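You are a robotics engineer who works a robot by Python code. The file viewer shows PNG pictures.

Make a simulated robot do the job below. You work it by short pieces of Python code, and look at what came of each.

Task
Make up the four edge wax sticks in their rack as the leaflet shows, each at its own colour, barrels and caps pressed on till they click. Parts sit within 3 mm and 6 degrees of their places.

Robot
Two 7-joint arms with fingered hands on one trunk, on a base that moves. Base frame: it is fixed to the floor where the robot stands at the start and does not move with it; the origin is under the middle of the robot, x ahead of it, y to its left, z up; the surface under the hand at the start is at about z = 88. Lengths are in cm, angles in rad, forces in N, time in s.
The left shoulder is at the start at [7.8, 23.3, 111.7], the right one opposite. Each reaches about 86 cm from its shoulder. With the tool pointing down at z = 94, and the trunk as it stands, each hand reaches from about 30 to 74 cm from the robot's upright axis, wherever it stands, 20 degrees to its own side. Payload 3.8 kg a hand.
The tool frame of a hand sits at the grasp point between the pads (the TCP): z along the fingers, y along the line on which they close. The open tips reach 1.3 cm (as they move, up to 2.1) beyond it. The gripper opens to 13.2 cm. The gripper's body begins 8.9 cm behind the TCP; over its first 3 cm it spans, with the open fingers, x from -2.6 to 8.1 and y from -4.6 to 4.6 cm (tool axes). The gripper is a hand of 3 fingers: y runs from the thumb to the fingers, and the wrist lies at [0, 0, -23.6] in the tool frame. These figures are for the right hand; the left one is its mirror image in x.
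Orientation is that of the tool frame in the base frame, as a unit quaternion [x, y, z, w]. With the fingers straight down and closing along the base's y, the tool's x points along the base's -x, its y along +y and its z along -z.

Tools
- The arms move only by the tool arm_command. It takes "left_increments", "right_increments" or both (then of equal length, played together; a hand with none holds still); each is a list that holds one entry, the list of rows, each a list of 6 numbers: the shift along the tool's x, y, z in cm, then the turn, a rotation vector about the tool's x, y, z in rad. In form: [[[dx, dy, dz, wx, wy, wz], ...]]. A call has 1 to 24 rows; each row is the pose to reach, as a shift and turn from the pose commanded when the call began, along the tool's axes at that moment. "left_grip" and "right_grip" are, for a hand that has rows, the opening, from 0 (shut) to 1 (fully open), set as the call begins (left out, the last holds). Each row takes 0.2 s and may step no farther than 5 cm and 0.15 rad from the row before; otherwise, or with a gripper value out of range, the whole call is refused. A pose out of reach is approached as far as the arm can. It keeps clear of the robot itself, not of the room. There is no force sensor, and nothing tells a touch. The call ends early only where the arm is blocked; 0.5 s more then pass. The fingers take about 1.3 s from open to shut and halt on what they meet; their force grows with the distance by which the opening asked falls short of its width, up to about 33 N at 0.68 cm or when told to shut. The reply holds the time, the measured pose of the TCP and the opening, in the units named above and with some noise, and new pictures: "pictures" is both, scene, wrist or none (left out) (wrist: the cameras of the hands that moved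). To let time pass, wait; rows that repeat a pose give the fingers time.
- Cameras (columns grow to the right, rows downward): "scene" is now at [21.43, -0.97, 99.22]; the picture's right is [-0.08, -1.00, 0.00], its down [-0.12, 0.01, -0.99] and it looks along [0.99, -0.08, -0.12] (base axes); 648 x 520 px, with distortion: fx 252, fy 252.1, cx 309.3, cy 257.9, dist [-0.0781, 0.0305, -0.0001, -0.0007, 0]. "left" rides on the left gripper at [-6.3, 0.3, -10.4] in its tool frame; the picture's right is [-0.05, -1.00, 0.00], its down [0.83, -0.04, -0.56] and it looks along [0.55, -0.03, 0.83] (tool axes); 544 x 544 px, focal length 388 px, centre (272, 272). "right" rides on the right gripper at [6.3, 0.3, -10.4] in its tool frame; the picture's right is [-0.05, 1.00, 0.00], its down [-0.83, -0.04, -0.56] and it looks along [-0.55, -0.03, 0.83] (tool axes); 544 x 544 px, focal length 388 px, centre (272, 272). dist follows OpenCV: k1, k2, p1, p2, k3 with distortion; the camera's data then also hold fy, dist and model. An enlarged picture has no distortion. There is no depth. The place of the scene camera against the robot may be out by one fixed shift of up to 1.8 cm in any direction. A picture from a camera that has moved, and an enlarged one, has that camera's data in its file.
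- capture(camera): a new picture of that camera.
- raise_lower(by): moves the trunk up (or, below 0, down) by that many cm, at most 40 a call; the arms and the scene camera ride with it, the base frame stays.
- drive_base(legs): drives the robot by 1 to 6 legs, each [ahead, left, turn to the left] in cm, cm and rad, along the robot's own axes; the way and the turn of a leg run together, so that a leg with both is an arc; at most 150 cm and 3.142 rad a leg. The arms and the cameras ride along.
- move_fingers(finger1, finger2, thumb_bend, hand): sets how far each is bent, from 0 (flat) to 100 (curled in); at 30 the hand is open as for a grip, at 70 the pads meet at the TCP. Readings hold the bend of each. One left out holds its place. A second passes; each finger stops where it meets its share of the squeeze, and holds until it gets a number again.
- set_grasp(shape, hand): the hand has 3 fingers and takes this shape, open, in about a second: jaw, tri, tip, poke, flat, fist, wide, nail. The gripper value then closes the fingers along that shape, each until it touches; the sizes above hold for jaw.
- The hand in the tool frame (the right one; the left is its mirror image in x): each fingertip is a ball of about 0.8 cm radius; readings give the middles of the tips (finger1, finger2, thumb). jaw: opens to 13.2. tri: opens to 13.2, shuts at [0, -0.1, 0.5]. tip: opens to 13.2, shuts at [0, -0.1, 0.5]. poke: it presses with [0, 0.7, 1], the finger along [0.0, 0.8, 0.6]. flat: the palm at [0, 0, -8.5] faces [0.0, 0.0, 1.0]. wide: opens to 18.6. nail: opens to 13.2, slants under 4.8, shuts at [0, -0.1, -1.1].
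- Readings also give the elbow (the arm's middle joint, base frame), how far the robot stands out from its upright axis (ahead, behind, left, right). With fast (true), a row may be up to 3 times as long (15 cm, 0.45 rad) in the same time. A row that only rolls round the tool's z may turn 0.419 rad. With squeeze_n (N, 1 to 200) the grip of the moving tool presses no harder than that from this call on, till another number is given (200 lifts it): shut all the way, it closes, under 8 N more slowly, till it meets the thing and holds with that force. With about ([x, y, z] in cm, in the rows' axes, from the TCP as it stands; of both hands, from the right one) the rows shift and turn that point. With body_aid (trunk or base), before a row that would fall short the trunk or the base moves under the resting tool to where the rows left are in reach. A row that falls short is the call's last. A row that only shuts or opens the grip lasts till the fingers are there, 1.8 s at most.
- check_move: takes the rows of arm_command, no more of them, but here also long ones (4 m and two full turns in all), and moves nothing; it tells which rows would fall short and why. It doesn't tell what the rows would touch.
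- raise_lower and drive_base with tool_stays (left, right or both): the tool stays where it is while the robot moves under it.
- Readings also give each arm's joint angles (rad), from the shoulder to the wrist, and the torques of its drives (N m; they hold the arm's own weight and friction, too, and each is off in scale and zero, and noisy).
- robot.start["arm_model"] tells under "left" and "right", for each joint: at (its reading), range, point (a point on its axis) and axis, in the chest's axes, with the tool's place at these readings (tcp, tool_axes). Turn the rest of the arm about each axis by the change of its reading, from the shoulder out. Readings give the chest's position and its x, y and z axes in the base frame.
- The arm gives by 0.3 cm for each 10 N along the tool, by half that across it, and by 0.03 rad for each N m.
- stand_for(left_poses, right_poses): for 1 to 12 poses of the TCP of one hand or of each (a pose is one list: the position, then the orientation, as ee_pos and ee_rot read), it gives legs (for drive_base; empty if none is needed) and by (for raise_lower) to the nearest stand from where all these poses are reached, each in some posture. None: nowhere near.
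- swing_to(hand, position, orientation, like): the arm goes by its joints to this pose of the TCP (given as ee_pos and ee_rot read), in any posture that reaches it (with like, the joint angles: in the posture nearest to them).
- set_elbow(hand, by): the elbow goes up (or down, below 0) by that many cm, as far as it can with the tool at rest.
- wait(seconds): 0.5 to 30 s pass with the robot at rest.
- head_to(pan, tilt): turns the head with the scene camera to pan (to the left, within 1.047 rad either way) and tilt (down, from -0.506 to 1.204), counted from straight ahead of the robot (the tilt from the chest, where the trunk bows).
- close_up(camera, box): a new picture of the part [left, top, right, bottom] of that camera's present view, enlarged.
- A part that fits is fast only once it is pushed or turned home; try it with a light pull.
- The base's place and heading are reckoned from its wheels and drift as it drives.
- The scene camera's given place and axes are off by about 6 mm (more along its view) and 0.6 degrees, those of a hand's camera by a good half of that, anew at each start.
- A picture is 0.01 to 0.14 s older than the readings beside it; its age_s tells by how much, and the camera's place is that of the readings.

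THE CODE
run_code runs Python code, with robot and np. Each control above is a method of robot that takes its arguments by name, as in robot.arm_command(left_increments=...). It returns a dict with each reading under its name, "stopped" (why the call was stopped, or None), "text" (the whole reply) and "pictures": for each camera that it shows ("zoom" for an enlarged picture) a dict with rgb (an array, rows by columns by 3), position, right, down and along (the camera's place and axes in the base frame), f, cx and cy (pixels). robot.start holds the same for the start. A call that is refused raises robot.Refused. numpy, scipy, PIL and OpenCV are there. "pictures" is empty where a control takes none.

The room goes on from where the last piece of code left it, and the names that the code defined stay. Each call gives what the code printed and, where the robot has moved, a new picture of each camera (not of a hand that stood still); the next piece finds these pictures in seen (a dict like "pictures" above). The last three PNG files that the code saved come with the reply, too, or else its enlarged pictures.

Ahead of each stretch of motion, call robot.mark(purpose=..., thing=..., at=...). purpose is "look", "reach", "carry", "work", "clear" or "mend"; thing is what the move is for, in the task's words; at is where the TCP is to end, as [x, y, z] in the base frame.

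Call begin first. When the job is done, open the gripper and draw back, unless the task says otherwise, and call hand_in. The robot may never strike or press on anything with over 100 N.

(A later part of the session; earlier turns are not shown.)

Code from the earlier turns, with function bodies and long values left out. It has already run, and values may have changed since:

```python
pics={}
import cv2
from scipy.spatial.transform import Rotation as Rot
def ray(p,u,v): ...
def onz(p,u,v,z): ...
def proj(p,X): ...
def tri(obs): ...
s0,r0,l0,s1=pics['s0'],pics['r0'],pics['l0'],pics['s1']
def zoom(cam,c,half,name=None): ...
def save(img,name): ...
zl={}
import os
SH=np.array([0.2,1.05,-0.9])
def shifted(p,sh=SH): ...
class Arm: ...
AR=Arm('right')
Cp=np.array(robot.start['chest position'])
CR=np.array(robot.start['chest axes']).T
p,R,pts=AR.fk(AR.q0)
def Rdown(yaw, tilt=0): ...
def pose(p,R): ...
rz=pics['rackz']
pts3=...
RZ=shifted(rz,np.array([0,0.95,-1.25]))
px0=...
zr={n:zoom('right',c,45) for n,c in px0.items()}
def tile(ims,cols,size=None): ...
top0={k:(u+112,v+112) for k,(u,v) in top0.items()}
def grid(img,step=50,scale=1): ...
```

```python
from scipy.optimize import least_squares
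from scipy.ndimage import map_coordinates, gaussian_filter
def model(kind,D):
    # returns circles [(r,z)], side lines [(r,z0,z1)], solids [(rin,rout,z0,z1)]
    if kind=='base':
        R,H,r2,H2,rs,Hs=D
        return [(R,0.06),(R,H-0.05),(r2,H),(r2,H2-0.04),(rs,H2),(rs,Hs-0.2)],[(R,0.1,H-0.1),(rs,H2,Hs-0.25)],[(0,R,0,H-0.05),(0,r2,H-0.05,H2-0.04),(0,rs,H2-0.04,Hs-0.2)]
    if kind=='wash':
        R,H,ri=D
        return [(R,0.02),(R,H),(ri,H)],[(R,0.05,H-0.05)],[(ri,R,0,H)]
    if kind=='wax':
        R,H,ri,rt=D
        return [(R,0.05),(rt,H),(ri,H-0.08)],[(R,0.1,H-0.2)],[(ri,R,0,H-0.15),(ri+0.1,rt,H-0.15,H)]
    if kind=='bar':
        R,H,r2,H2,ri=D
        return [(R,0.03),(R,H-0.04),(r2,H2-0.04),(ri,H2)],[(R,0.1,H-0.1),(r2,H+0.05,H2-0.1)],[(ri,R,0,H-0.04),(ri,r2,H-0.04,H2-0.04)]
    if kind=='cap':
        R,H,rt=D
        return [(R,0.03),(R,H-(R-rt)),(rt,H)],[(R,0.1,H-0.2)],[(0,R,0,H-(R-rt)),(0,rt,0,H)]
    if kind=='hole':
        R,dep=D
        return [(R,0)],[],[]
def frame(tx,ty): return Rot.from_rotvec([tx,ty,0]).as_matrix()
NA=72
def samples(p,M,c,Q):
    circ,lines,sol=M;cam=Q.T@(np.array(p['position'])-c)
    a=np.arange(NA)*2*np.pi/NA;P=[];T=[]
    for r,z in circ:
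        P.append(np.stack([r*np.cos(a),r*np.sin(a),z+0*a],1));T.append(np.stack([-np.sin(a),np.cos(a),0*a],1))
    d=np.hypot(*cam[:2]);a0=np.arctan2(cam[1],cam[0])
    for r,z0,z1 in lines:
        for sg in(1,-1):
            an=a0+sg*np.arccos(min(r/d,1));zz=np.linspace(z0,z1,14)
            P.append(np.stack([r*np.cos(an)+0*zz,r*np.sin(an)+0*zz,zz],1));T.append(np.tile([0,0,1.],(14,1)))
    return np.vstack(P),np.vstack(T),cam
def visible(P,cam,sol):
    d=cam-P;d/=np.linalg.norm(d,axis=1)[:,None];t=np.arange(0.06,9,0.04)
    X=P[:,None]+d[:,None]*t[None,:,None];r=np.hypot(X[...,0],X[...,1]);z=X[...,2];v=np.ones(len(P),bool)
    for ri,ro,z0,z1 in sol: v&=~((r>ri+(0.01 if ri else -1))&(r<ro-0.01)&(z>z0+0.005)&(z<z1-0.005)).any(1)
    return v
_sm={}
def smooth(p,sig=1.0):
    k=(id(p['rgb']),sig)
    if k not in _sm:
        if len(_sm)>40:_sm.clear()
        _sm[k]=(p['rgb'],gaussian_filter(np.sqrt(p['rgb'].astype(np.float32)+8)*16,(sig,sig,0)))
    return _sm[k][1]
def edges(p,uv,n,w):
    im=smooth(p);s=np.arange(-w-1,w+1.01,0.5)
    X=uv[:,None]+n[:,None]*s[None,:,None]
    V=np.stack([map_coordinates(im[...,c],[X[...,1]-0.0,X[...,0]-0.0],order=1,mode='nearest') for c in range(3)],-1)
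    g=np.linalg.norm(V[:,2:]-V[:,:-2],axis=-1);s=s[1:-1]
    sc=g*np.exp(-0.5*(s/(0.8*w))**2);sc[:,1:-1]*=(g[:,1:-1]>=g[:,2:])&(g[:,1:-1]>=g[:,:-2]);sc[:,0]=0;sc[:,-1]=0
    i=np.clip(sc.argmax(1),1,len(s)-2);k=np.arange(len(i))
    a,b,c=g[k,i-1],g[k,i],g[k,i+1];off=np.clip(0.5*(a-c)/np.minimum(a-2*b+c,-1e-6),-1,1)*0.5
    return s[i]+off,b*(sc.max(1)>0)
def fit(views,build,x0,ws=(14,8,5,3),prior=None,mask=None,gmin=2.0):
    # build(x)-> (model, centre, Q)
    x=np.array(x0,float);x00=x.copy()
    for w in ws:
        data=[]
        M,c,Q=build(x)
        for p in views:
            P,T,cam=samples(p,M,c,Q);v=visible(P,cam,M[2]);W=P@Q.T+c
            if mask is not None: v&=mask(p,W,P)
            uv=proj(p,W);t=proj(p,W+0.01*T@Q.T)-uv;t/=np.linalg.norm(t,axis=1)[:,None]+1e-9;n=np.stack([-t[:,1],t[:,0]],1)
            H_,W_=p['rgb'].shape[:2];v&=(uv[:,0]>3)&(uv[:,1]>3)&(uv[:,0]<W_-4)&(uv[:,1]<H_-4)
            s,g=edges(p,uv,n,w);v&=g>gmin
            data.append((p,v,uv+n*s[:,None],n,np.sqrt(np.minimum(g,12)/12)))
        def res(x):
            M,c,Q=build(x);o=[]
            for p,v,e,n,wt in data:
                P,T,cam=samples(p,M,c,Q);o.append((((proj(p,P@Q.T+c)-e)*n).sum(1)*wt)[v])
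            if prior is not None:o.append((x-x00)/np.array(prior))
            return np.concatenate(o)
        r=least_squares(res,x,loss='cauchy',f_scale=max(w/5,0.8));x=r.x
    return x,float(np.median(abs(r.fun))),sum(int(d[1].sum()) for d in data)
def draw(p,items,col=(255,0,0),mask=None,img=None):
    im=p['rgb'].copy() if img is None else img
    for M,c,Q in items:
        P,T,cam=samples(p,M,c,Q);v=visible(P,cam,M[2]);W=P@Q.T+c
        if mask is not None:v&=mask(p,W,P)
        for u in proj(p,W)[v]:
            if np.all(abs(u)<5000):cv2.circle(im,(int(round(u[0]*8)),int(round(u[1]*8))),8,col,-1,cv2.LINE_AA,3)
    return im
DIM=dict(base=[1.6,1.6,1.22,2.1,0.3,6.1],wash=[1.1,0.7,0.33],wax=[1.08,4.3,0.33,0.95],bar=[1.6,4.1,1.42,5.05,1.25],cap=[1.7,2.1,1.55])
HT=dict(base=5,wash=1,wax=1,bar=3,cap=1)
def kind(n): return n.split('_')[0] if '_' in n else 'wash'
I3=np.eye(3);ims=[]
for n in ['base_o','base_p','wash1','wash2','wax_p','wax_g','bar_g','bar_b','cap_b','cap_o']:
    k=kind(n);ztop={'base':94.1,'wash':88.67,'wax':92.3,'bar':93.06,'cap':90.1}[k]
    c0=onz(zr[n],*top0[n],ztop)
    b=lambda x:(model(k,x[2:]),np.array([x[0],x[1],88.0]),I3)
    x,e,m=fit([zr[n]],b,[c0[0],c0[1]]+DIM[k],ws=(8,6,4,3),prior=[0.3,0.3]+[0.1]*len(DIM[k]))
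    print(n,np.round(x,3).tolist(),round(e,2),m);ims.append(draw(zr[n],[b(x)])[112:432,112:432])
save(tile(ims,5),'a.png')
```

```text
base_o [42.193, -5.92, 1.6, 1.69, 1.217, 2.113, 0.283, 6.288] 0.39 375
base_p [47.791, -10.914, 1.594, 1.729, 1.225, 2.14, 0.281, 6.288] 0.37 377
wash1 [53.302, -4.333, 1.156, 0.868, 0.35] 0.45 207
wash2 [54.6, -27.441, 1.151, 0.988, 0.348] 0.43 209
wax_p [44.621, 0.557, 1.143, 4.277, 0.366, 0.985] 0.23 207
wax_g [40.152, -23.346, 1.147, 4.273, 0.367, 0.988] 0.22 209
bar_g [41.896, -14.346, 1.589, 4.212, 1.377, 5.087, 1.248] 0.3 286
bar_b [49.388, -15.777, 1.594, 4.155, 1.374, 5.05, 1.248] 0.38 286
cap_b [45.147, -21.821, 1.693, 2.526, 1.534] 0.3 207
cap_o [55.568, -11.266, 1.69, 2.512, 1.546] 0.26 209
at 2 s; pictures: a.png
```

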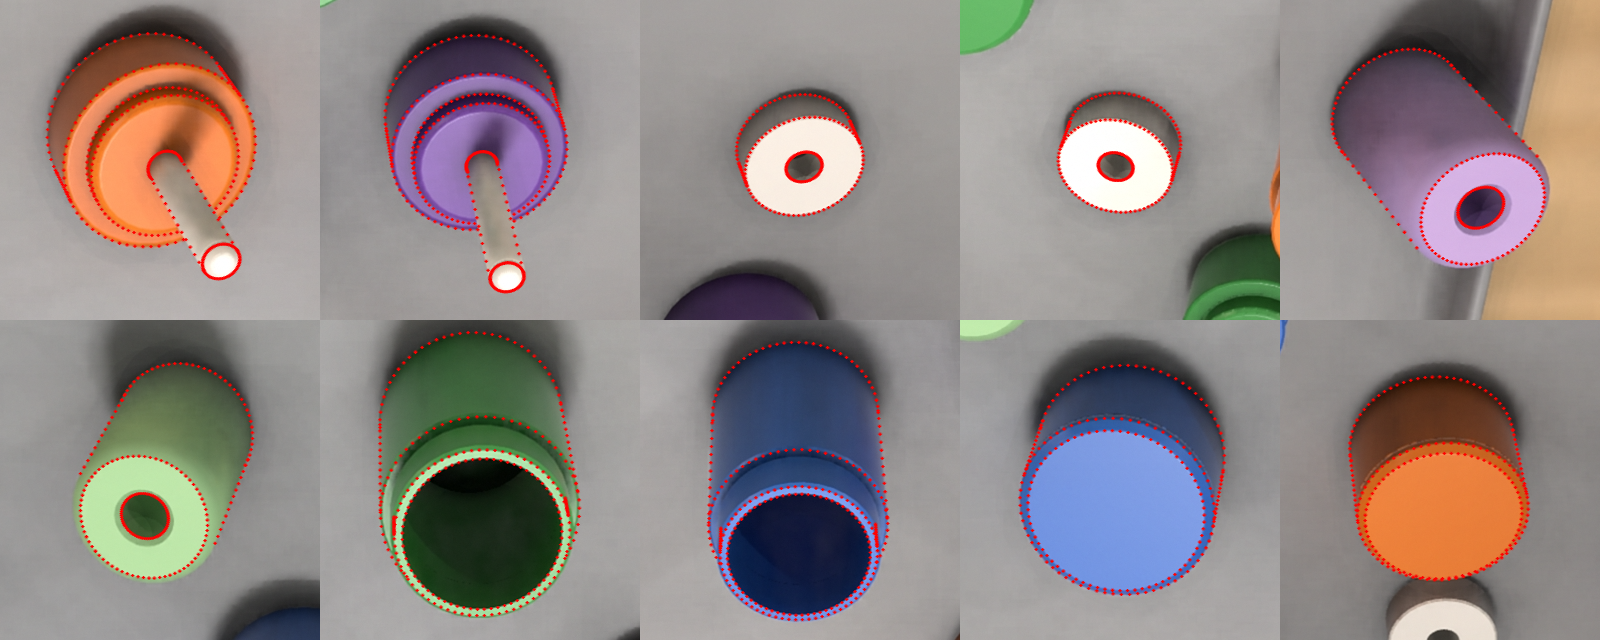

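```python
DIM=dict(base=[1.6,1.7,1.22,2.12,0.28,6.29],wash=[1.15,0.88,0.35],wax=[1.145,4.27,0.366,0.987],bar=[1.595,4.18,1.376,5.06,1.248],cap=[1.69,2.51,1.54])
parts={}
for n in zr:
    k=kind(n);c0=onz(zr[n],*top0[n],88+DIM[k][HT[k]]-(0.1 if k=='base' else 0))
    b=lambda x:(model(k,DIM[k]),np.array([x[0],x[1],88.0]),I3)
    x,e,m=fit([zr[n]],b,c0[:2],ws=(8,5,3));parts[n]=x
for n in sorted(parts): 
    ds=sorted((round(float(np.linalg.norm(parts[n]-parts[m])),1),m) for m in parts if m!=n)
    print(n,parts[n],ds[:3])
print('tray corners',[onz(r0,*uv,89.0) for uv in [(93,128),(461,115),(414,339),(146,346)]])
def ik_all(arm,p,R,n=12,rng=np.random.default_rng(0)):
    out=[]
    for i in range(n):
        q=arm.rng[:,0]+rng.random(7)*(arm.rng[:,1]-arm.rng[:,0])
        def f(q):
            a,b,_=arm.fk(q);return np.r_[a-p,20*Rot.from_matrix(b@R.T).as_rotvec()]
        r=least_squares(f,q,bounds=(arm.rng[:,0],arm.rng[:,1]))
        if r.cost<1e-3: out.append(r.x)
    return out
# wrist and shoulder geometry
P,A=AR.P,AR.A
def meet(i,j):
    M=np.array([A[i],-A[j]]).T;t=np.linalg.lstsq(M,P[j]-P[i],rcond=None)[0];return P[i]+t[0]*A[i],np.linalg.norm(M@t-(P[j]-P[i]))
for i in range(6):print(i,meet(i,i+1))
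```

```text
bar_b [ 49.38 -15.78] [(5.1, 'base_p'), (7.4, 'cap_b'), (7.6, 'bar_g')]
bar_g [ 41.91 -14.35] [(6.8, 'base_p'), (7.6, 'bar_b'), (8.2, 'cap_b')]
bar_o [ 53.57 -22.13] [(5.5, 'wash2'), (5.9, 'base_g'), (7.6, 'bar_b')]
bar_p [ 60.4  -17.07] [(6.0, 'wash3'), (7.5, 'wax_b'), (7.6, 'cap_o')]
base_b [ 42.85 -30.07] [(6.4, 'cap_g'), (7.2, 'wax_g'), (8.6, 'cap_b')]
base_g [ 58.74 -25.06] [(4.5, 'wax_b'), (4.7, 'wash2'), (5.9, 'bar_o')]
base_o [42.19 -5.92] [(6.9, 'wax_p'), (7.5, 'base_p'), (8.4, 'bar_g')]
base_p [ 47.8  -10.91] [(5.1, 'bar_b'), (6.8, 'bar_g'), (7.5, 'base_o')]
cap_b [ 45.15 -21.82] [(5.2, 'wax_g'), (7.4, 'bar_b'), (8.2, 'bar_g')]
cap_g [ 49.2  -29.47] [(5.8, 'wash2'), (6.4, 'base_b'), (8.5, 'bar_o')]
cap_o [ 55.57 -11.27] [(4.6, 'wash3'), (6.7, 'cap_p'), (7.3, 'wash1')]
cap_p [58.13 -5.1 ] [(4.9, 'wash1'), (5.3, 'wash4'), (6.3, 'wash3')]
wash1 [53.3  -4.33] [(4.9, 'cap_p'), (7.3, 'cap_o'), (8.4, 'wash4')]
wash2 [ 54.68 -27.47] [(4.7, 'base_g'), (5.5, 'bar_o'), (5.8, 'cap_g')]
wash3 [ 60.13 -11.07] [(4.6, 'cap_o'), (6.0, 'bar_p'), (6.3, 'cap_p')]
wash4 [60.85 -0.57] [(5.3, 'cap_p'), (8.4, 'wash1'), (10.5, 'wash3')]
wax_b [ 63.11 -24.01] [(4.5, 'base_g'), (7.5, 'bar_p'), (8.0, 'wax_o')]
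wax_g [ 40.15 -23.35] [(5.2, 'cap_b'), (7.2, 'base_b'), (9.2, 'bar_g')]
wax_o [ 61.91 -31.94] [(7.6, 'base_g'), (8.0, 'wax_b'), (8.5, 'wash2')]
wax_p [44.62  0.56] [(6.9, 'base_o'), (10.0, 'wash1'), (11.9, 'base_p')]
tray corners [array([ 35.84, -32.89,  89.  ]), array([36.54,  2.2 , 89.  ]), array([65.38,  2.08, 89.  ]), array([ 64.7 , -34.56,  89.  ])]
0 (array([  2.  , -23.69,   1.95]), np.float64(2.041004454617593))
1 (array([  3.48, -23.27,   3.29]), np.float64(0.004421306134607702))
2 (array([ 17.83, -43.53,  23.85]), np.float64(2.9588349344087708))
3 (array([ 17.94, -41.39,  25.89]), np.float64(2.959939076195977))
4 (array([ 15.4 , -15.47,  40.58]), np.float64(0.005701004020989513))
5 (array([ 15.4 , -15.47,  40.58]), np.float64(0.00409889367589044))
at 2 s; pictures: none, as the robot has not moved
```

```python
S0=shifted(s0,np.array([0,1.15,-0.8]))
h0=np.array([63.0,16.0]);hd=np.array([0.26,0.966])
for u,v in [(193,283),(165,282),(138,281),(115,280)]:
    o,d=ray(S0,u,v);t=np.linalg.solve(np.array([d[:2],-hd]).T,h0-o[:2]);print(t,o+d*t[0])
print('rib',onz(l0,112,45,88),onz(l0,143,222,88))
def rod(a,th):
    K=np.array([[0,-a[2],a[1]],[a[2],0,-a[0]],[-a[1],a[0],0]]);return np.eye(3)+np.sin(th)*K+(1-np.cos(th))*K@K
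def fkj(s,q):
    R=np.eye(3);t=np.zeros(3);pts=[];ax=[]
    for i in range(7):
        pts.append(R@s.P[i]+t);ax.append(R@s.A[i])
        Ri=rod(s.A[i],q[i]-s.q0[i]);t=R@(s.P[i]-Ri@s.P[i])+t;R=R@Ri
    return R@s.tcp+t,R@s.R,np.array(pts),np.array(ax)
def ik_fix(s,p,R,q,fix=2):
    q=q.copy();free=[i for i in range(7) if i!=fix]
    for it in range(40):
        a,b,pts,ax=fkj(s,q);e=np.r_[p-a,20*Rot.from_matrix(R@b.T).as_rotvec()]
        if np.linalg.norm(e)<0.01:return q,pts
        J=np.vstack([np.cross(ax,a-pts).T,20*ax.T])[:,free]
        dq=J.T@np.linalg.solve(J@J.T+0.5*np.eye(6),e);dq*=min(1,0.5/max(abs(dq).max(),1e-9));q[free]+=dq
        q[3]=max(q[3],0.15)
    return None,None
def dleaf(X):
    a=np.array([35.1,88]);b=np.array([50.3,114.3]);Q=X[:,[0,2]];t=np.clip((Q-a)@(b-a)/((b-a)@(b-a)),0,1)
    d=np.linalg.norm(Q-a-t[:,None]*(b-a),axis=1);dy=np.maximum(np.maximum(14.3-X[:,1],X[:,1]-58),0);return np.hypot(d,dy)
def armpts(W):
    return np.vstack([np.linspace(W[i],W[i+1],8) for i in(1,2,3,4)])
def evalstand(bx,by,th,T,verbose=False):
    Rb=Rot.from_euler('z',th).as_matrix();C=Rb@Cp+[bx,by,0];CRb=Rb@CR;out=[]
    for p in T:
        best=(-9,0,None)
        for q3 in np.arange(-2.0,-0.2,0.3):
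            q=np.array([2.2,0.9,q3,1.3,2.2,-1.6,0.]);pp=CRb.T@(np.array(p)-C);RR=CRb.T@Rdown(0.3)
            q,pts=ik_fix(AR,pp,RR,q)
            if q is None:continue
            m=min((q-AR.rng[:,0])[:6].min(),(AR.rng[:,1]-q)[:6].min());W=pts@CRb.T+C;cl=dleaf(armpts(W)).min()
            sc=min(m,0.4)+min(cl,14)/30
            if verbose:print('  ',p,q,round(m,2),round(cl,1),W[3])
            if best[2] is None or sc>best[2]:best=(round(float(m),2),round(float(cl),1),sc)
        out.append(best[:2])
    return out
T=[(66.5,31.5,90),(66.5,31.5,100),(40,-23,91),(42,-6,89),(43,-30,89),(62,-32,91),(42,-14,100)]
import time;t0=time.time()
for bx,by,th in [(8,5,0.5),(8,10,0.4),(10,5,0.3),(10,10,0.2),(10,0,0.5),(10,-5,0.6),(8,0,0.7),(6,5,0.7),(6,10,0.6),(10,15,0.1)]:
    print((bx,by,th),evalstand(bx,by,th,T))
print(time.time()-t0)
```

```text
[45.33 -0.06] [62.98 15.94 89.51]
[48.67  5.38] [64.4  21.2  89.43]
[52.48 10.98] [65.86 26.61 89.36]
[56.17 16.03] [67.17 31.49 89.32]
rib [53.24 22.89 88.  ] [36.68 22.48 88.  ]
(8, 5, 0.5) [(0.45, 9.2), (0.49, 11.1), (-0.3, 32.4), (-0.25, 21.3), (-0.28, 32.3), (0.26, 32.3), (-0.15, 30.9)]
(8, 10, 0.4) [(0.46, 9.0), (0.53, 11.9), (-0.22, 30.8), (-0.21, 21.3), (-0.17, 30.7), (0.38, 30.8), (-0.07, 30.8)]
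(10, 5, 0.3) [(-9, 0), (-9, 0), (-0.24, 36.1), (-0.15, 21.3), (-0.04, 36.0), (0.52, 36.0), (-0.09, 30.9)]
(10, 10, 0.2) [(0.44, 4.3), (-9, 0), (-0.11, 34.3), (-0.13, 21.3), (0.1, 34.2), (0.57, 34.3), (-0.03, 30.9)]
(10, 0, 0.5) [(0.43, 7.0), (-9, 0), (-0.36, 36.1), (-0.23, 21.3), (-0.27, 35.6), (0.26, 35.6), (-0.19, 30.9)]
(10, -5, 0.6) [(-9, 0), (-9, 0), (-0.45, 37.9), (-0.19, 21.3), (-0.34, 37.7), (0.18, 37.7), (-0.21, 30.9)]
(8, 0, 0.7) [(0.45, 11.7), (0.51, 13.2), (-0.65, 32.8), (-0.32, 21.3), (-0.76, 32.5), (-0.0, 31.7), (-0.23, 30.9)]
(6, 5, 0.7) [(0.47, 11.9), (0.55, 14.1), (-9, 0), (-0.32, 21.3), (-0.73, 29.3), (0.03, 28.7), (-0.17, 29.3)]
(6, 10, 0.6) [(0.47, 11.4), (0.55, 14.2), (-0.53, 27.3), (-0.27, 21.3), (-0.25, 28.2), (0.14, 27.3), (-0.11, 27.8)]
(10, 15, 0.1) [(0.45, 4.4), (0.43, 8.3), (0.03, 32.8), (-0.08, 21.3), (0.23, 32.7), (0.57, 32.8), (0.07, 30.9)]
6.625800371170044
at 2 s; pictures: none, as the robot has not moved
```

```python
evalstand(8,10,0.4,[(66.5,31.5,90),(42,-6,89),(40,-23,91)],True)
def sols(bx,by,th,p,R,n=25):
    Rb=Rot.from_euler('z',th).as_matrix();C=Rb@Cp+[bx,by,0];CRb=Rb@CR
    o=ik_all(AR,CRb.T@(np.array(p)-C),CRb.T@R,n)
    return [(q,fkj(AR,q)[2]@CRb.T+C) for q in o]
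for p in [(42,-6,89),(40,-23,91)]:
    print(p)
    for q,W in sols(8,10,0.4,p,Rdown(0.3),14): print('  ',q,W[3])
```

```text
(66.5, 31.5, 90) [ 2.29  0.49 -2.    0.93  2.24 -1.29 -0.74] 0.57 8.4 [ 52.02   6.16 120.13]
   (66.5, 31.5, 90) [ 2.16  0.53 -1.7   0.94  1.96 -1.41 -0.66] 0.59 8.6 [ 53.4    4.85 117.18]
   (66.5, 31.5, 90) [ 2.03  0.53 -1.4   0.94  1.7  -1.55 -0.63] 0.46 9.0 [ 54.13   4.28 113.83]
   (66.5, 31.5, 90) [ 1.91  0.49 -1.1   0.93  1.43 -1.7  -0.63] 0.31 9.6 [ 54.15   4.47 110.32]
   (66.5, 31.5, 90) [ 1.81  0.4  -0.8   0.93  1.14 -1.84 -0.67] 0.17 10.0 [ 53.43   5.45 106.94]
   (66.5, 31.5, 90) [ 1.73  0.29 -0.5   0.92  0.83 -1.97 -0.76] 0.04 9.3 [ 51.97   7.19 104.05]
   (42, -6, 89) [ 2.38  1.94 -2.    2.75  1.63 -1.33 -0.24] -0.24 21.3 [ 40.76 -35.03 119.69]
   (42, -6, 89) [ 2.1   1.94 -1.7   2.76  1.66 -1.32 -0.24] -0.25 21.3 [ 40.78 -35.01 119.8 ]
   (42, -6, 89) [ 1.83  1.94 -1.4   2.76  1.69 -1.31 -0.24] -0.24 21.3 [ 40.76 -34.98 119.9 ]
   (42, -6, 89) [ 1.55  1.94 -1.1   2.75  1.72 -1.31 -0.24] -0.24 21.3 [ 40.72 -34.95 120.01]
   (42, -6, 89) [ 1.27  1.94 -0.8   2.74  1.75 -1.3  -0.25] -0.23 21.3 [ 40.63 -34.91 120.16]
   (42, -6, 89) [ 0.98  1.95 -0.5   2.73  1.77 -1.29 -0.25] -0.21 21.3 [ 40.5  -34.83 120.42]
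   (40, -23, 91) [ 2.06  2.79 -1.7   2.63  1.74 -1.52 -1.21] -0.22 30.8 [ 14.74 -38.97 115.63]
   (40, -23, 91) [ 1.33  2.8  -1.4   2.63  1.95 -0.97 -1.37] -0.23 30.9 [ 16.64 -32.63 130.64]
(42, -6, 89)
(40, -23, 91)
at 2 s; pictures: none, as the robot has not moved
```

```python
robot.mark(purpose='reach',thing='purple base',at=[33.8,-15.4,125.3])
r=robot.raise_lower(by=8.0);print(r['text'])
robot.mark(purpose='look',thing='rack and parts',at=[33.8,-15.4,125.3])
r=robot.head_to(pan=0.2,tilt=0.3);print(r['text'][-300:])
pics['s2']=r['pictures']['scene'];last=r
```

```text
t: 3.2
left_ee_pos: [50.12, 9.17, 123.19]
left_ee_rot: [0.0, 1.0, -0.001, -0.001]
left_grip_width: 13.17
left_shape: jaw
left_bend: [30.0, 30.0, 30.0]
left_fingertips: [[-1.27, 7.38, 0.52], [1.17, 7.41, 0.53], [0.0, -7.51, 0.41]]
left_joint angles: [2.019, 0.693, -1.105, 1.077, -1.33, 2.004, -0.653]
left_joint torques: [16.32, 4.22, 5.56, -1.11, -0.1, 0.08, -0.07]
left_elbow: [31.56, 28.6, 133.92]
right_ee_pos: [33.99, -15.36, 125.03]
right_ee_rot: [0.001, 1.0, 0.0, -0.005]
right_grip_width: 13.18
right_shape: jaw
right_bend: [30.0, 30.0, 30.0]
right_fingertips: [[1.21, 7.34, 0.47], [-1.14, 7.32, 0.46], [-0.02, -7.53, 0.49]]
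right_joint angles: [1.979, 1.096, -0.941, 1.803, 2.164, -2.009, -0.211]
right_joint torques: [11.81, 2.87, 5.98, -1.12, 0.09, 0.01, 0.17]
right_elbow: [25.88, -40.8, 134.63]
trunk travel left (down, up): [-48.0, 0.2]
robot x, y, heading: [0.11, -0.14, 0.003]
stands out: [58.9, 28.0, 35.9, 47.7]
chest position: [-1.7, 0.02, 118.27]
chest axes: [[0.9919, 0.0, -0.1268], [0.0, 1.0, 0.0], [0.1268, 0.0, 0.9919]]
head pan, tilt: [0.801, 0.099]
ight_elbow: [26.11, -40.62, 134.7]
trunk travel left (down, up): [-48.0, 0.2]
robot x, y, heading: [0.11, -0.14, 0.003]
stands out: [58.6, 28.0, 36.0, 47.7]
chest position: [-1.73, 0.02, 118.31]
chest axes: [[0.9921, 0.0, -0.1254], [0.0, 1.0, 0.0], [0.1254, 0.0, 0.9921]]
head pan, tilt: [0.202, 0.3]
at 5 s; pictures: scene, right, left
```

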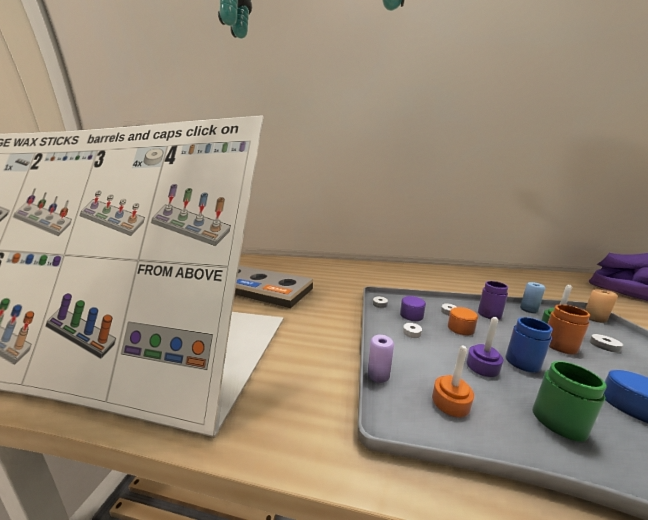

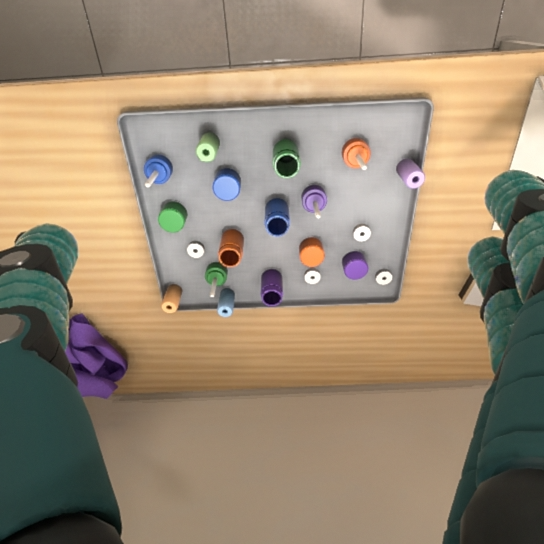

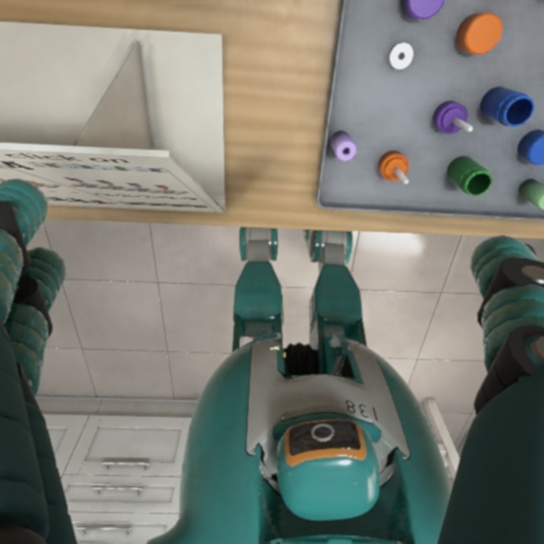

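```python
s2=pics['s2'];pics['l1']=l1=seen['left'];pics['r1']=r1=seen['right']
print({k:v for k,v in s2.items() if k!='rgb'})
print('corner',tri([(s0,154,80),(s2,263,116)]),tri([(shifted(s0,np.array([0,1.15,-0.8])),154,80),(l1,168,151)]),tri([(shifted(s2,np.array([0,1.15,-0.8])),263,116),(l1,168,151)]))
print('l0 pred',proj(l0,[46,14.3,107]),proj(l0,[50.3,14.3,114.3]))
print('foot',tri([(l0,219,238),(l1,224,211)]),tri([(l0,213,37),(l1,223,35)]))
print('table edge',onz(l1,272,227,87.7),onz(r1,272,66,87.7))
print('back edge',onz(r1,272,388,87.7))
Cp=np.array(last['chest position'])-[0.11,-0.14,0];CR=np.array(last['chest axes']).T
print(CR@AR.P[1]+Cp)
a=zoom('left',(300,380),150)
```

```text
{'position': array([ 22.2 ,   2.33, 108.08]), 'right': array([ 0.2 , -0.98,  0.  ]), 'down': array([-0.29, -0.06, -0.96]), 'along': array([ 0.94,  0.19, -0.3 ]), 'f': 252.0, 'cx': 309.3, 'cy': 257.9, 'fy': 252.1, 'dist': array([-0.08,  0.03, -0.  , -0.  ,  0.  ]), 'model': 'radial', 'age_s': 0.037}
corner (array([ 49.77,  12.92, 114.69]), [0.02, 0.02]) (array([ 50.12,  14.31, 114.14]), [0.08, 0.08]) (array([ 50.07,  14.31, 114.01]), [0.1, 0.1])
l0 pred [[175.18 230.22]] [[117.92 216.84]]
foot (array([32.9 , 14.84, 83.97]), [0.02, 0.02]) (array([54.32, 13.98, 90.71]), [0.07, 0.07])
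table edge [32.66  8.14 87.7 ] [ 32.5  -15.38  87.7 ]
back edge [ 85.51 -18.34  87.7 ]
[  2.03 -23.11 121.14]
at 5 s; pictures: 048_zoom.png
```

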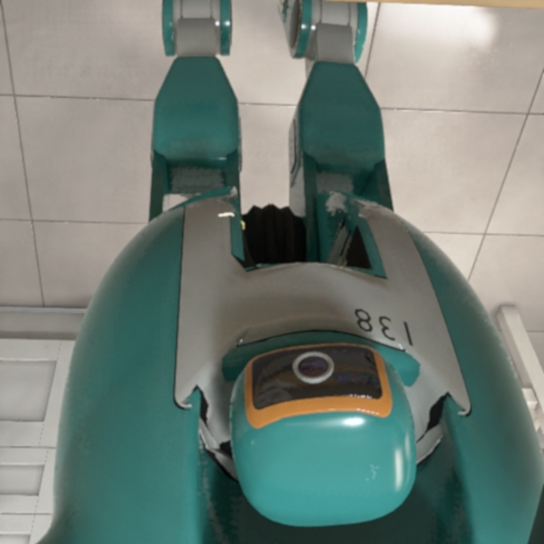

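```python
def chest(bx,by,th):
    Rb=Rot.from_euler('z',th).as_matrix();return Rb@Cp+[bx,by,0],Rb@CR
def sweep(st,p,yaw=0.6,q3s=np.arange(-2.5,-0.6,0.3)):
    C,CRb=chest(*st);out=[]
    for q3 in q3s:
        q=np.array([1.8,0.9,q3,1.5,2.0,-1.5,0.])
        q,pts=ik_fix(AR,CRb.T@(np.array(p)-C),CRb.T@Rdown(yaw),q)
        if q is None:continue
        m=min((q-AR.rng[:,0])[:6].min(),(AR.rng[:,1]-q)[:6].min());W=pts@CRb.T+C
        out.append((q,m,dleaf(armpts(W)).min(),W))
    return out
T=dict(P90=(67.2,31.5,90.5),P101=(67.2,31.5,101),G90=(65.9,26.6,90.5),bo=(42.2,-5.9,90),wp=(44.6,0.6,92),bg=(41.9,-14.3,92),wg=(40.2,-23.3,92),wo=(61.9,-31.9,92),wo2=(61.9,-31.9,101))
for st in [(12,24,0.15),(10,24,0.3),(8,24,0.35),(10,20,0.3),(8,28,0.4),(12,16,0.2),(14,12,0.3)]:
    C,CRb=chest(*st);print(st,'S',CRb@AR.P[1]+C)
    for n,p in T.items():
        o=sweep(st,p)
        print('   ',n,' '.join(f'{q[2]:.1f}:{m:.2f}/{c:.0f}' for q,m,c,W in o))
```

```text
(12, 24, 0.15) S [ 17.46   1.45 121.14]
    P90 -2.5:0.04/11 -2.2:0.37/11 -1.9:0.67/9 -1.6:0.67/7 -1.3:0.52/5 -1.0:0.37/4 -0.7:0.23/4
    P101 -2.5:-0.03/17 -2.2:0.32/17 -1.9:0.64/15 -1.6:0.54/13 -1.3:0.39/10 -1.0:0.24/7 -0.7:0.10/4
    G90 -2.5:0.07/12 -2.2:0.37/11 -1.9:0.67/11 -1.6:0.70/10 -1.3:0.52/9 -1.0:0.34/8 -0.7:0.16/8
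    bo -2.5:0.06/21 -2.2:0.05/21 -1.9:0.04/21 -1.6:0.04/21 -1.3:0.04/21 -1.0:0.05/21 -0.7:0.06/21
    wp -2.5:0.07/15 -2.2:0.09/15 -1.9:0.08/15 -1.6:0.08/15 -1.3:0.08/15 -1.0:0.08/15 -0.7:0.09/15
    bg -2.5:0.07/30 -2.2:0.15/30 -1.9:0.14/30 -1.6:0.14/30 -1.3:0.14/30 -1.0:0.15/30 -0.7:0.16/30
    wg -2.2:0.24/34 -1.9:0.31/33 -1.6:0.30/33 -1.3:0.30/34 -1.0:0.27/34 -0.7:0.02/35
    wo -2.5:0.07/34 -2.2:0.37/34 -1.9:0.67/33 -1.6:0.77/33 -1.3:0.70/33 -1.0:0.62/34 -0.7:0.53/34
    wo2 -2.5:0.07/34 -2.2:0.37/34 -1.9:0.61/34 -1.6:0.56/33 -1.3:0.50/33 -1.0:0.43/33 -0.7:0.35/34
(10, 24, 0.3) S [ 18.76   2.52 121.14]
    P90 -2.5:0.07/12 -2.2:0.37/12 -1.9:0.67/10 -1.6:0.69/8 -1.3:0.53/7 -1.0:0.37/6 -0.7:0.21/5
    P101 -2.5:0.07/18 -2.2:0.37/18 -1.9:0.67/16 -1.6:0.55/14 -1.3:0.40/11 -1.0:0.24/8 -0.7:0.08/5
    G90 -2.5:0.07/12 -2.2:0.37/12 -1.9:0.67/11 -1.6:0.72/10 -1.3:0.54/10 -1.0:0.36/9 -0.7:0.17/9
    bo -2.5:0.03/21 -2.2:0.02/21 -1.9:0.01/21 -1.6:0.00/21 -1.3:0.01/21 -1.0:0.01/21 -0.7:0.03/21
    wp -2.5:0.05/15 -2.2:0.04/15 -1.9:0.03/15 -1.6:0.03/15 -1.3:0.03/15 -1.0:0.04/15 -0.7:0.05/15
    bg -2.2:0.13/30 -1.9:0.12/30 -1.6:0.12/30 -1.3:0.12/30 -1.0:0.13/30 -0.7:0.01/30
    wg -2.2:-0.03/32 -1.9:0.15/32 -1.6:0.19/32 -1.3:0.16/32 -1.0:0.03/33
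    wo -2.5:0.07/32 -2.2:0.37/32 -1.9:0.67/32 -1.6:0.79/32 -1.3:0.79/32 -1.0:0.74/32 -0.7:0.68/32
    wo2 -2.5:0.07/33 -2.2:0.37/32 -1.9:0.61/32 -1.6:0.59/32 -1.3:0.56/32 -1.0:0.54/32 -0.7:0.50/32
(8, 24, 0.35) S [ 17.83   2.99 121.14]
    P90 -2.5:0.07/11 -2.2:0.37/11 -1.9:0.67/9 -1.6:0.68/7 -1.3:0.53/6 -1.0:0.38/5 -0.7:0.23/5
    P101 -2.5:0.07/18 -2.2:0.37/17 -1.9:0.67/16 -1.6:0.54/13 -1.3:0.39/11 -1.0:0.24/8 -0.7:0.09/4
    G90 -2.5:0.07/12 -2.2:0.37/12 -1.9:0.67/11 -1.6:0.71/10 -1.3:0.55/9 -1.0:0.37/9 -0.7:0.20/9
    bo -2.5:0.07/21 -2.2:0.05/21 -1.9:0.04/21 -1.6:0.04/21 -1.3:0.04/21 -1.0:0.05/21 -0.7:0.06/21
    wp -2.5:0.07/15 -2.2:0.07/15 -1.9:0.07/15 -1.6:0.06/15 -1.3:0.06/15 -1.0:0.07/15 -0.7:0.08/15
    bg -2.2:0.17/30 -1.9:0.16/30 -1.6:0.15/30 -1.3:0.16/30 -1.0:0.17/30 -0.7:-0.13/30
    wg -2.2:-0.07/33 -1.9:0.13/32 -1.6:0.17/33 -1.3:0.15/33 -1.0:-0.15/34
    wo -2.5:0.07/33 -2.2:0.37/33 -1.9:0.67/32 -1.6:0.77/32 -1.3:0.79/33 -1.0:0.75/33 -0.7:0.69/33
    wo2 -2.5:0.07/33 -2.2:0.37/33 -1.9:0.60/33 -1.6:0.59/32 -1.3:0.57/32 -1.0:0.54/33 -0.7:0.51/33
(10, 20, 0.3) S [ 18.76  -1.48 121.14]
    P90 -2.5:0.07/11 -2.2:0.37/10 -1.9:0.67/9 -1.6:0.66/7 -1.3:0.52/6 -1.0:0.38/5 -0.7:0.26/4
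    P101 -2.5:0.02/17 -2.2:0.36/17 -1.9:0.65/15 -1.6:0.53/13 -1.3:0.39/11 -1.0:0.25/8 -0.7:0.11/5
    G90 -2.5:0.07/12 -2.2:0.37/12 -1.9:0.67/11 -1.6:0.70/10 -1.3:0.53/10 -1.0:0.35/9 -0.7:0.18/9
    bo -2.5:-0.01/21 -2.2:-0.02/21 -1.9:-0.03/21 -1.6:-0.03/21 -1.3:-0.03/21 -1.0:-0.02/21 -0.7:-0.01/21
    wp -2.5:0.05/15 -2.2:0.04/15 -1.9:0.03/15 -1.6:0.03/15 -1.3:0.03/15 -1.0:0.04/15 -0.7:0.05/15
    bg -2.5:0.07/30 -2.2:0.06/30 -1.9:0.05/30 -1.6:0.04/30 -1.3:0.05/30 -1.0:0.05/30 -0.7:0.07/30
    wg -2.2:0.04/34 -1.9:0.17/34 -1.6:0.19/34 -1.3:0.18/34 -1.0:0.08/35
    wo -2.5:0.07/34 -2.2:0.37/34 -1.9:0.67/34 -1.6:0.77/34 -1.3:0.77/34 -1.0:0.76/34 -0.7:0.71/34
    wo2 -2.5:0.07/34 -2.2:0.37/34 -1.9:0.61/34 -1.6:0.60/34 -1.3:0.58/34 -1.0:0.56/34 -0.7:0.53/34
(8, 28, 0.4) S [ 18.86   7.5  121.14]
    P90 -2.5:0.07/13 -2.2:0.37/13 -1.9:0.67/11 -1.6:0.71/9 -1.3:0.55/7 -1.0:0.38/6 -0.7:0.21/6
    P101 -2.5:0.07/19 -2.2:0.37/18 -1.9:0.67/17 -1.6:0.56/14 -1.3:0.41/12 -1.0:0.25/9 -0.7:0.07/5
    G90 -2.5:0.07/13 -2.2:0.37/12 -1.9:0.67/11 -1.6:0.74/10 -1.3:0.57/9 -1.0:0.40/9 -0.7:0.22/9
    bo -2.5:0.03/21 -2.2:0.08/21 -1.9:0.07/21 -1.6:0.07/21 -1.3:0.07/21 -1.0:0.08/21 -0.7:0.10/21
    wp -2.5:0.07/15 -2.2:0.06/15 -1.9:0.05/15 -1.6:0.05/15 -1.3:0.05/15 -1.0:0.06/15 -0.7:0.08/15
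    bg -2.2:-0.04/30 -1.9:0.14/30 -1.6:0.17/30 -1.3:0.15/30 -1.0:0.02/30
    wg -1.9:0.08/30 -1.6:0.13/30 -1.3:0.08/31 -1.0:-1.34/28
    wo -2.5:0.07/30 -2.2:0.37/30 -1.9:0.57/30 -1.6:0.63/30 -1.3:0.68/30 -1.0:0.75/31 -0.7:0.71/31
    wo2 -2.5:0.07/31 -2.2:0.37/31 -1.9:0.60/30 -1.6:0.59/30 -1.3:0.57/30 -1.0:0.56/30 -0.7:0.54/31
(12, 16, 0.2) S [ 18.58  -6.25 121.14]
    P90 -2.5:0.02/7 -2.2:0.36/6 -1.9:0.45/5 -1.6:0.45/4 -1.3:0.45/3 -1.0:0.44/2 -0.7:0.38/1
    P101 -2.5:-0.05/14 -2.2:0.28/13 -1.9:0.48/12 -1.6:0.47/11 -1.3:0.38/9 -1.0:0.30/8 -0.7:0.22/6
    G90 -2.5:0.04/10 -2.2:0.37/11 -1.9:0.67/10 -1.6:0.68/9 -1.3:0.52/9 -1.0:0.36/8 -0.7:0.22/8
    bo -2.5:-0.01/21 -2.2:-0.02/21 -1.9:-0.03/21 -1.6:-0.03/21 -1.3:-0.03/21 -1.0:-0.03/21 -0.7:-0.01/21
    wp -2.5:0.07/15 -2.2:0.08/15 -1.9:0.07/15 -1.6:0.07/15 -1.3:0.07/15 -1.0:0.08/15 -0.7:0.09/15
    bg -2.5:0.01/30 -2.2:-0.00/30 -1.9:-0.01/30 -1.6:-0.02/30 -1.3:-0.01/30 -1.0:-0.01/30 -0.7:0.01/30
    wg -2.5:0.04/37 -2.2:0.10/37 -1.9:0.08/36 -1.6:0.08/36 -1.3:0.08/37 -1.0:0.09/37 -0.7:0.11/38
    wo -2.5:0.07/37 -2.2:0.37/37 -1.9:0.67/36 -1.6:0.81/36 -1.3:0.75/36 -1.0:0.69/37 -0.7:0.60/37
    wo2 -2.5:0.07/37 -2.2:0.37/37 -1.9:0.63/37 -1.6:0.59/36 -1.3:0.54/36 -1.0:0.49/36 -0.7:0.42/37
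(14, 12, 0.3) S [ 22.76  -9.48 121.14]
    P90 -2.5:0.02/9 -2.2:0.37/9 -1.9:0.58/8 -1.6:0.60/7 -1.3:0.52/6 -1.0:0.41/6 -0.7:0.31/5
    P101 -2.5:-0.05/16 -2.2:0.28/15 -1.9:0.60/14 -1.6:0.50/13 -1.3:0.39/11 -1.0:0.27/9 -0.7:0.17/7
    G90 -2.5:0.05/12 -2.2:0.37/12 -1.9:0.67/12 -1.6:0.69/12 -1.3:0.52/11 -1.0:0.34/11 -0.7:0.18/10
    bo -2.5:-0.14/21 -2.2:-0.15/21 -1.9:-0.16/21 -1.6:-0.16/21 -1.3:-0.16/21 -1.0:-0.15/21 -0.7:-0.14/21
    wp -2.5:-0.01/15 -2.2:-0.02/15 -1.9:-0.03/15 -1.6:-0.03/15 -1.3:-0.03/15 -1.0:-0.02/15 -0.7:-0.01/15
    bg -2.5:-0.16/30 -2.2:-0.17/30 -1.9:-0.18/30 -1.6:-0.18/30 -1.3:-0.18/30 -1.0:-0.17/30 -0.7:-0.16/30
    wg -2.2:-0.09/36 -1.9:-0.10/36 -1.6:-0.10/36 -1.3:-0.10/36 -1.0:-0.09/36
    wo -2.5:0.07/36 -2.2:0.37/36 -1.9:0.67/36 -1.6:0.67/36 -1.3:0.67/36 -1.0:0.68/36 -0.7:0.69/36
    wo2 -2.5:0.07/36 -2.2:0.37/36 -1.9:0.59/36 -1.6:0.59/36 -1.3:0.59/36 -1.0:0.59/36 -0.7:0.57/36
at 5 s; pictures: none, as the robot has not moved
```

```python
T2=dict(bo=(42.2,-5.9,97),wp=(44.6,0.6,98),bg=(41.9,-14.3,99),wg=(40.2,-23.3,92),wg2=(40.2,-23.3,100),bb=(42.9,-30,90),wo=(61.9,-31.9,92),wo2=(61.9,-31.9,101))
res=[]
for th in (0.1,0.2,0.3):
  for Sx in (17,18.5,20):
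    for Sy in (4,7,10,13):
        o=Rot.from_euler('z',th).as_matrix()@(CR@AR.P[1]+Cp);st=(Sx-o[0],Sy-o[1],th)
        a=sweep(st,(67.2,31.5,90.5),q3s=[-2.2,-1.9,-1.6])
        ms={}
        for n,p in T2.items():
            w=sweep(st,p,q3s=[-1.9]);ms[n]=w[0][1] if w else -9
        k=min(ms,key=ms.get)
        print(np.round(st,2),(Sx,Sy),[round(c,1) for q,m,c,W in a],k,round(ms[k],2))
```

```text
[12.68 26.79  0.1 ] (17, 4) [np.float64(10.9), np.float64(9.1), np.float64(6.8)] bo 0.06
[12.68 29.79  0.1 ] (17, 7) [np.float64(11.5), np.float64(9.8), np.float64(7.2)] bo 0.11
[12.68 32.79  0.1 ] (17, 10) [np.float64(11.9), np.float64(10.2), np.float64(7.4)] wp 0.14
[12.68 35.79  0.1 ] (17, 13) [np.float64(12.1), np.float64(10.4), np.float64(7.4)] wo -9
[14.18 26.79  0.1 ] (18.5, 4) [np.float64(11.9), np.float64(10.3), np.float64(8.1)] bo 0.01
[14.18 29.79  0.1 ] (18.5, 7) [np.float64(12.4), np.float64(10.8), np.float64(8.3)] wp 0.06
[14.18 32.79  0.1 ] (18.5, 10) [np.float64(12.6), np.float64(11.1), np.float64(8.4)] wp 0.09
[14.18 35.79  0.1 ] (18.5, 13) [np.float64(12.8), np.float64(11.2), np.float64(8.3)] wp 0.13
[15.68 26.79  0.1 ] (20, 4) [np.float64(12.8), np.float64(11.4), np.float64(9.3)] bo -0.04
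[15.68 29.79  0.1 ] (20, 7) [np.float64(13.1), np.float64(11.8), np.float64(9.5)] wp 0.01
[15.68 32.79  0.1 ] (20, 10) [np.float64(13.4), np.float64(12.0), np.float64(9.5)] wp 0.04
[15.68 35.79  0.1 ] (20, 13) [np.float64(13.5), np.float64(12.1), np.float64(9.4)] wp 0.08
[10.42 26.25  0.2 ] (17, 4) [np.float64(10.9), np.float64(9.0), np.float64(6.8)] bo 0.06
[10.42 29.25  0.2 ] (17, 7) [np.float64(11.5), np.float64(9.6), np.float64(7.2)] bo 0.11
[10.42 32.25  0.2 ] (17, 10) [np.float64(11.8), np.float64(10.0), np.float64(7.4)] wp 0.14
[10.42 35.25  0.2 ] (17, 13) [np.float64(12.0), np.float64(10.3), np.float64(7.4)] wo -9
[11.92 26.25  0.2 ] (18.5, 4) [np.float64(11.9), np.float64(10.2), np.float64(8.1)] bo 0.01
[11.92 29.25  0.2 ] (18.5, 7) [np.float64(12.3), np.float64(10.7), np.float64(8.4)] wp 0.06
[11.92 32.25  0.2 ] (18.5, 10) [np.float64(12.6), np.float64(11.0), np.float64(8.5)] wp 0.09
[11.92 35.25  0.2 ] (18.5, 13) [np.float64(12.7), np.float64(11.1), np.float64(8.4)] wg2 0.11
[13.42 26.25  0.2 ] (20, 4) [np.float64(12.8), np.float64(11.3), np.float64(9.3)] bo -0.04
[13.42 29.25  0.2 ] (20, 7) [np.float64(13.1), np.float64(11.7), np.float64(9.5)] wp 0.01
[13.42 32.25  0.2 ] (20, 10) [np.float64(13.3), np.float64(11.9), np.float64(9.5)] wg2 0.03
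[13.42 35.25  0.2 ] (20, 13) [np.float64(13.4), np.float64(11.9), np.float64(9.4)] wg2 0.05
[ 8.24 25.48  0.3 ] (17, 4) [np.float64(10.8), np.float64(8.9), np.float64(6.8)] wg2 0.03
[ 8.24 28.48  0.3 ] (17, 7) [np.float64(11.4), np.float64(9.6), np.float64(7.2)] wg2 0.02
[ 8.24 31.48  0.3 ] (17, 10) [np.float64(11.8), np.float64(10.0), np.float64(7.4)] wg2 0.03
[ 8.24 34.48  0.3 ] (17, 13) [np.float64(11.9), np.float64(10.2), np.float64(7.5)] wo -9
[ 9.74 25.48  0.3 ] (18.5, 4) [np.float64(11.8), np.float64(10.1), np.float64(8.1)] wg2 -0.03
[ 9.74 28.48  0.3 ] (18.5, 7) [np.float64(12.3), np.float64(10.6), np.float64(8.4)] wg2 -0.03
[ 9.74 31.48  0.3 ] (18.5, 10) [np.float64(12.5), np.float64(10.9), np.float64(8.5)] wg2 -0.03
[ 9.74 34.48  0.3 ] (18.5, 13) [np.float64(12.6), np.float64(11.0), np.float64(8.4)] wg2 -0.01
[11.24 25.48  0.3 ] (20, 4) [np.float64(12.7), np.float64(11.2), np.float64(9.4)] wg2 -0.09
[11.24 28.48  0.3 ] (20, 7) [np.float64(13.1), np.float64(11.6), np.float64(9.6)] wg2 -0.1
[11.24 31.48  0.3 ] (20, 10) [np.float64(13.3), np.float64(11.8), np.float64(9.6)] wg2 -0.09
[11.24 34.48  0.3 ] (20, 13) [np.float64(13.3), np.float64(11.8), np.float64(9.4)] wg2 -0.07
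at 5 s; pictures: none, as the robot has not moved
```

```python
log=[]
def upd(r):
    global last
    last=r;log.append({k:v for k,v in r.items() if k not in('pictures','text')})
    if r.get('stopped'):print('STOPPED',r['stopped'])
    return r
def cur(h='right'): return np.array(last[h+'_ee_pos'],float),Rot.from_quat(last[h+'_ee_rot']).as_matrix()
def curve(pts,blend=4.0,ds=0.05):
    pts=[np.array(p,float) for p in pts];out=[pts[0]]
    for i in range(1,len(pts)-1):
        a,b,c=pts[i-1],pts[i],pts[i+1];la,lc=np.linalg.norm(b-a),np.linalg.norm(c-b)
        bl=blend[i-1] if hasattr(blend,'__len__') else blend
        ra,rc=min(bl,la*0.5),min(bl,lc*0.5)
        A=b+(a-b)/max(la,1e-9)*ra;C=b+(c-b)/max(lc,1e-9)*rc
        for t in np.linspace(0,1,20):out.append((1-t)**2*A+2*t*(1-t)*b+t*t*C)
    out.append(pts[-1]);out=np.array(out);s=np.r_[0,np.cumsum(np.linalg.norm(np.diff(out,axis=0),axis=1))]
    return out,s
def plan(pts,R1=None,h='right',vmax=4.3,v0=1.2,v1=0.8,acc=1.3,blend=4.0,rs=(0.0,1.0),yawdir=None,nmin=1):
    # absolute poses, one a row, along a blended path from the present pose
    p0,R0=cur(h);R1=R0 if R1 is None else R1
    C,s=curve([p0]+list(pts),blend);L=s[-1]
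    rv=Rot.from_matrix(R1@R0.T).as_rotvec();ang=np.linalg.norm(rv)
    if yawdir is not None and rv[2]*yawdir<0 and ang>2: rv=rv/ang*(ang-2*np.pi);ang=np.linalg.norm(rv)
    for n in range(nmin,60):
        i=np.arange(n);v=np.minimum(np.minimum(v0+acc*i,v1+acc*i[::-1]),vmax)
        if v.sum()<L:continue
        ss=np.cumsum(v)/v.sum()
        act=(ss>rs[0])&(np.r_[0,ss[:-1]]<rs[1])
        w=act.astype(float);k=np.where(act)[0]
        if len(k)>3:w[k[0]]=w[k[-1]]=0.6
        if ang*w.max()/w.sum()<=0.145:break
    f=np.cumsum(w)/w.sum()
    return [(np.array([np.interp(x*L,s,C[:,j]) for j in range(3)]),Rot.from_rotvec(rv*g).as_matrix()@R0) for x,g in zip(ss,f)]
def torows(poses,h='right',ref=None):
    p0,R0=cur(h) if ref is None else ref
    return [[float(x) for x in np.r_[R0.T@(p-p0),Rot.from_matrix(R0.T@R).as_rotvec()]] for p,R in poses]
def run(poses,h='right',grip=None,**kw):
    assert len(poses)<=24,len(poses)
    a={h+'_increments':[torows(poses,h)]}
    if grip is not None:a[h+'_grip']=float(grip)
    r=upd(robot.arm_command(**a,**kw))
    p,R=cur(h);print(f'[{len(poses)} rows] t',r['t'],'pos',p,'err',p-poses[-1][0],'rot err',np.round(Rot.from_matrix(R@poses[-1][1].T).as_rotvec(),3).tolist(),'w',r[h+'_grip_width'],'q',r[h+'_joint angles'],'elbow',r[h+'_elbow'])
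    return r
robot.mark(purpose='look',thing='rack behind the leaflet',at=[46.3,16.6,123.2])
run(plan([[46.3,16.6,123.4]],Rdown(1.71),h='left'),h='left')
robot.mark(purpose='reach',thing='purple base',at=[49,20,125])
r=upd(robot.drive_base(legs=[[13.4,31.7,0.0],[0,0,0.1]]));print(r['text'])
```

```text
[13 rows] t 7.5 pos [ 46.28  16.69 123.42] err [-0.02  0.09  0.02] rot err [0.001, 0.004, 0.002] w 13.17 q [2.262, 1.016, -1.587, 1.377, -0.983, 1.778, 0.984] elbow [25.38, 36.67, 139.54]
t: 11.8
left_ee_pos: [58.03, 52.38, 123.5]
left_ee_rot: [0.784, -0.621, -0.002, 0.001]
left_grip_width: 13.17
left_shape: jaw
left_bend: [30.0, 30.0, 30.0]
left_fingertips: [[-1.27, 7.38, 0.52], [1.17, 7.41, 0.53], [0.0, -7.51, 0.41]]
left_joint angles: [2.262, 1.016, -1.587, 1.377, -0.984, 1.778, 0.981]
left_joint torques: [14.36, 0.88, 5.37, -2.96, -0.07, -0.06, -0.08]
left_elbow: [35.37, 70.24, 139.73]
right_ee_pos: [48.65, 19.27, 125.35]
right_ee_rot: [-0.046, 0.999, 0.0, -0.001]
right_grip_width: 13.18
right_shape: jaw
right_bend: [30.0, 30.0, 30.0]
right_fingertips: [[1.21, 7.34, 0.47], [-1.14, 7.32, 0.46], [-0.02, -7.53, 0.49]]
right_joint angles: [1.995, 1.101, -0.934, 1.806, 2.171, -2.012, -0.204]
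right_joint torques: [11.3, 2.5, 5.43, -1.64, 0.01, 0.06, 0.13]
right_elbow: [43.22, -6.63, 134.54]
trunk travel left (down, up): [-47.9, 0.3]
robot x, y, heading: [13.39, 31.6, 0.096]
stands out: [54.9, 28.0, 44.1, 47.6]
chest position: [11.83, 31.31, 118.16]
chest axes: [[0.9866, 0.0924, -0.1343], [-0.0933, 0.9956, -0.0003], [0.1337, 0.0129, 0.9909]]
head pan, tilt: [0.202, 0.3]
at 12 s; pictures: scene, right, left
```

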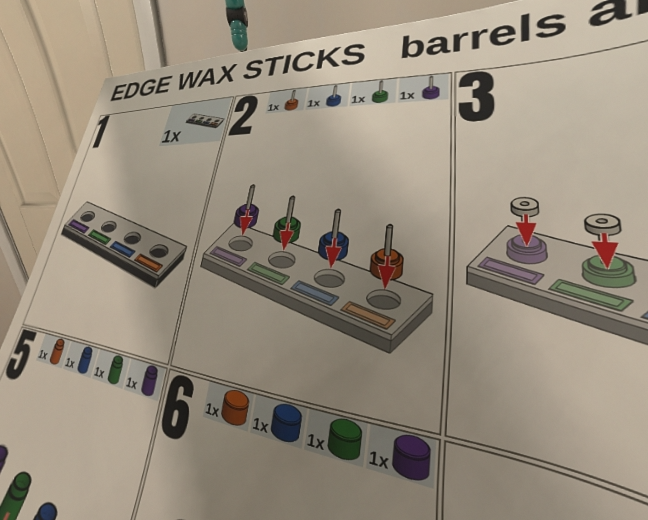

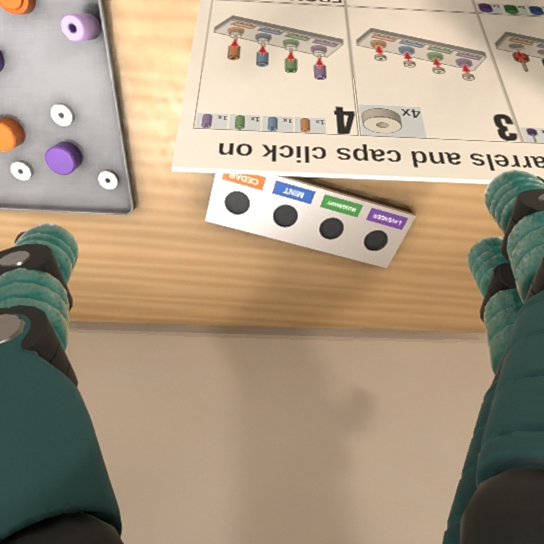

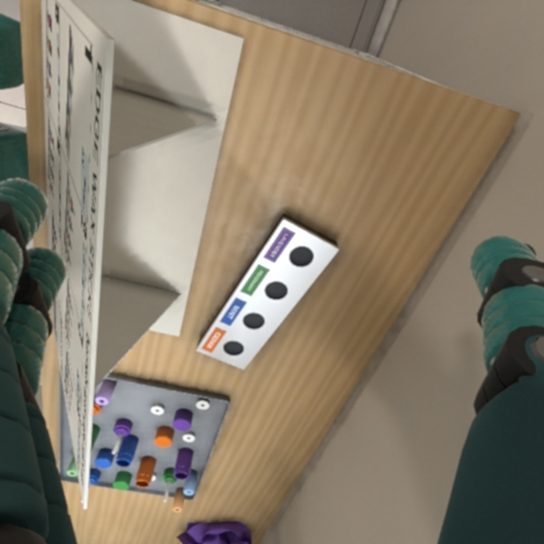

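```python
pics['r2']=r2=seen['right'];pics['l2']=l2=seen['left']
hr=dict(o=(237,202),b=(285,215),g=(332,228),p=(376,240));hl=dict(o=(233,348),b=(254,321),g=(276,290),p=(301,256))
holes={}
for k in hr:
    X,e=tri([(r2,*hr[k]),(l2,*hl[k])]);holes[k]=X;print(k,X,e)
for n,a,b in [('wash1',(62,115),(157,409)),('wash4',(108,180),(203,404)),('wash3',(21,171),(189,437))]:
    print(n,tri([(r2,*a),(l2,*b)]),parts[n],onz(r2,*a,88.88))
zh={k:zoom('right',hr[k],45) for k in hr};zhl={k:zoom('left',hl[k],45) for k in hl}
save(tile([zh[k]['rgb'][112:432,112:432] for k in zh]+[zhl[k]['rgb'][112:432,112:432] for k in zhl],4),'a.png')
zt2={n:zoom('right',proj(r2,[*parts[n],89])[0],45) for n in('wash1','wash4','wash3','cap_p')}
```

```text
o [62.34 15.32 90.38] [0.15, 0.15]
b [64.03 21.44 90.2 ] [0.21, 0.21]
g [65.6  27.73 90.17] [0.14, 0.14]
p [67.22 33.9  90.03] [0.12, 0.12]
wash1 (array([52.85, -4.31, 89.53]), [0.07, 0.07]) [53.3  -4.33] [52.92 -4.6  88.88]
wash4 (array([60.48, -0.75, 89.31]), [0.16, 0.16]) [60.85 -0.57] [60.49 -0.86 88.88]
wash3 (array([ 59.71, -11.13,  89.41]), [0.17, 0.17]) [ 60.13 -11.07] [ 59.74 -11.37  88.88]
at 12 s; pictures: a.png
```

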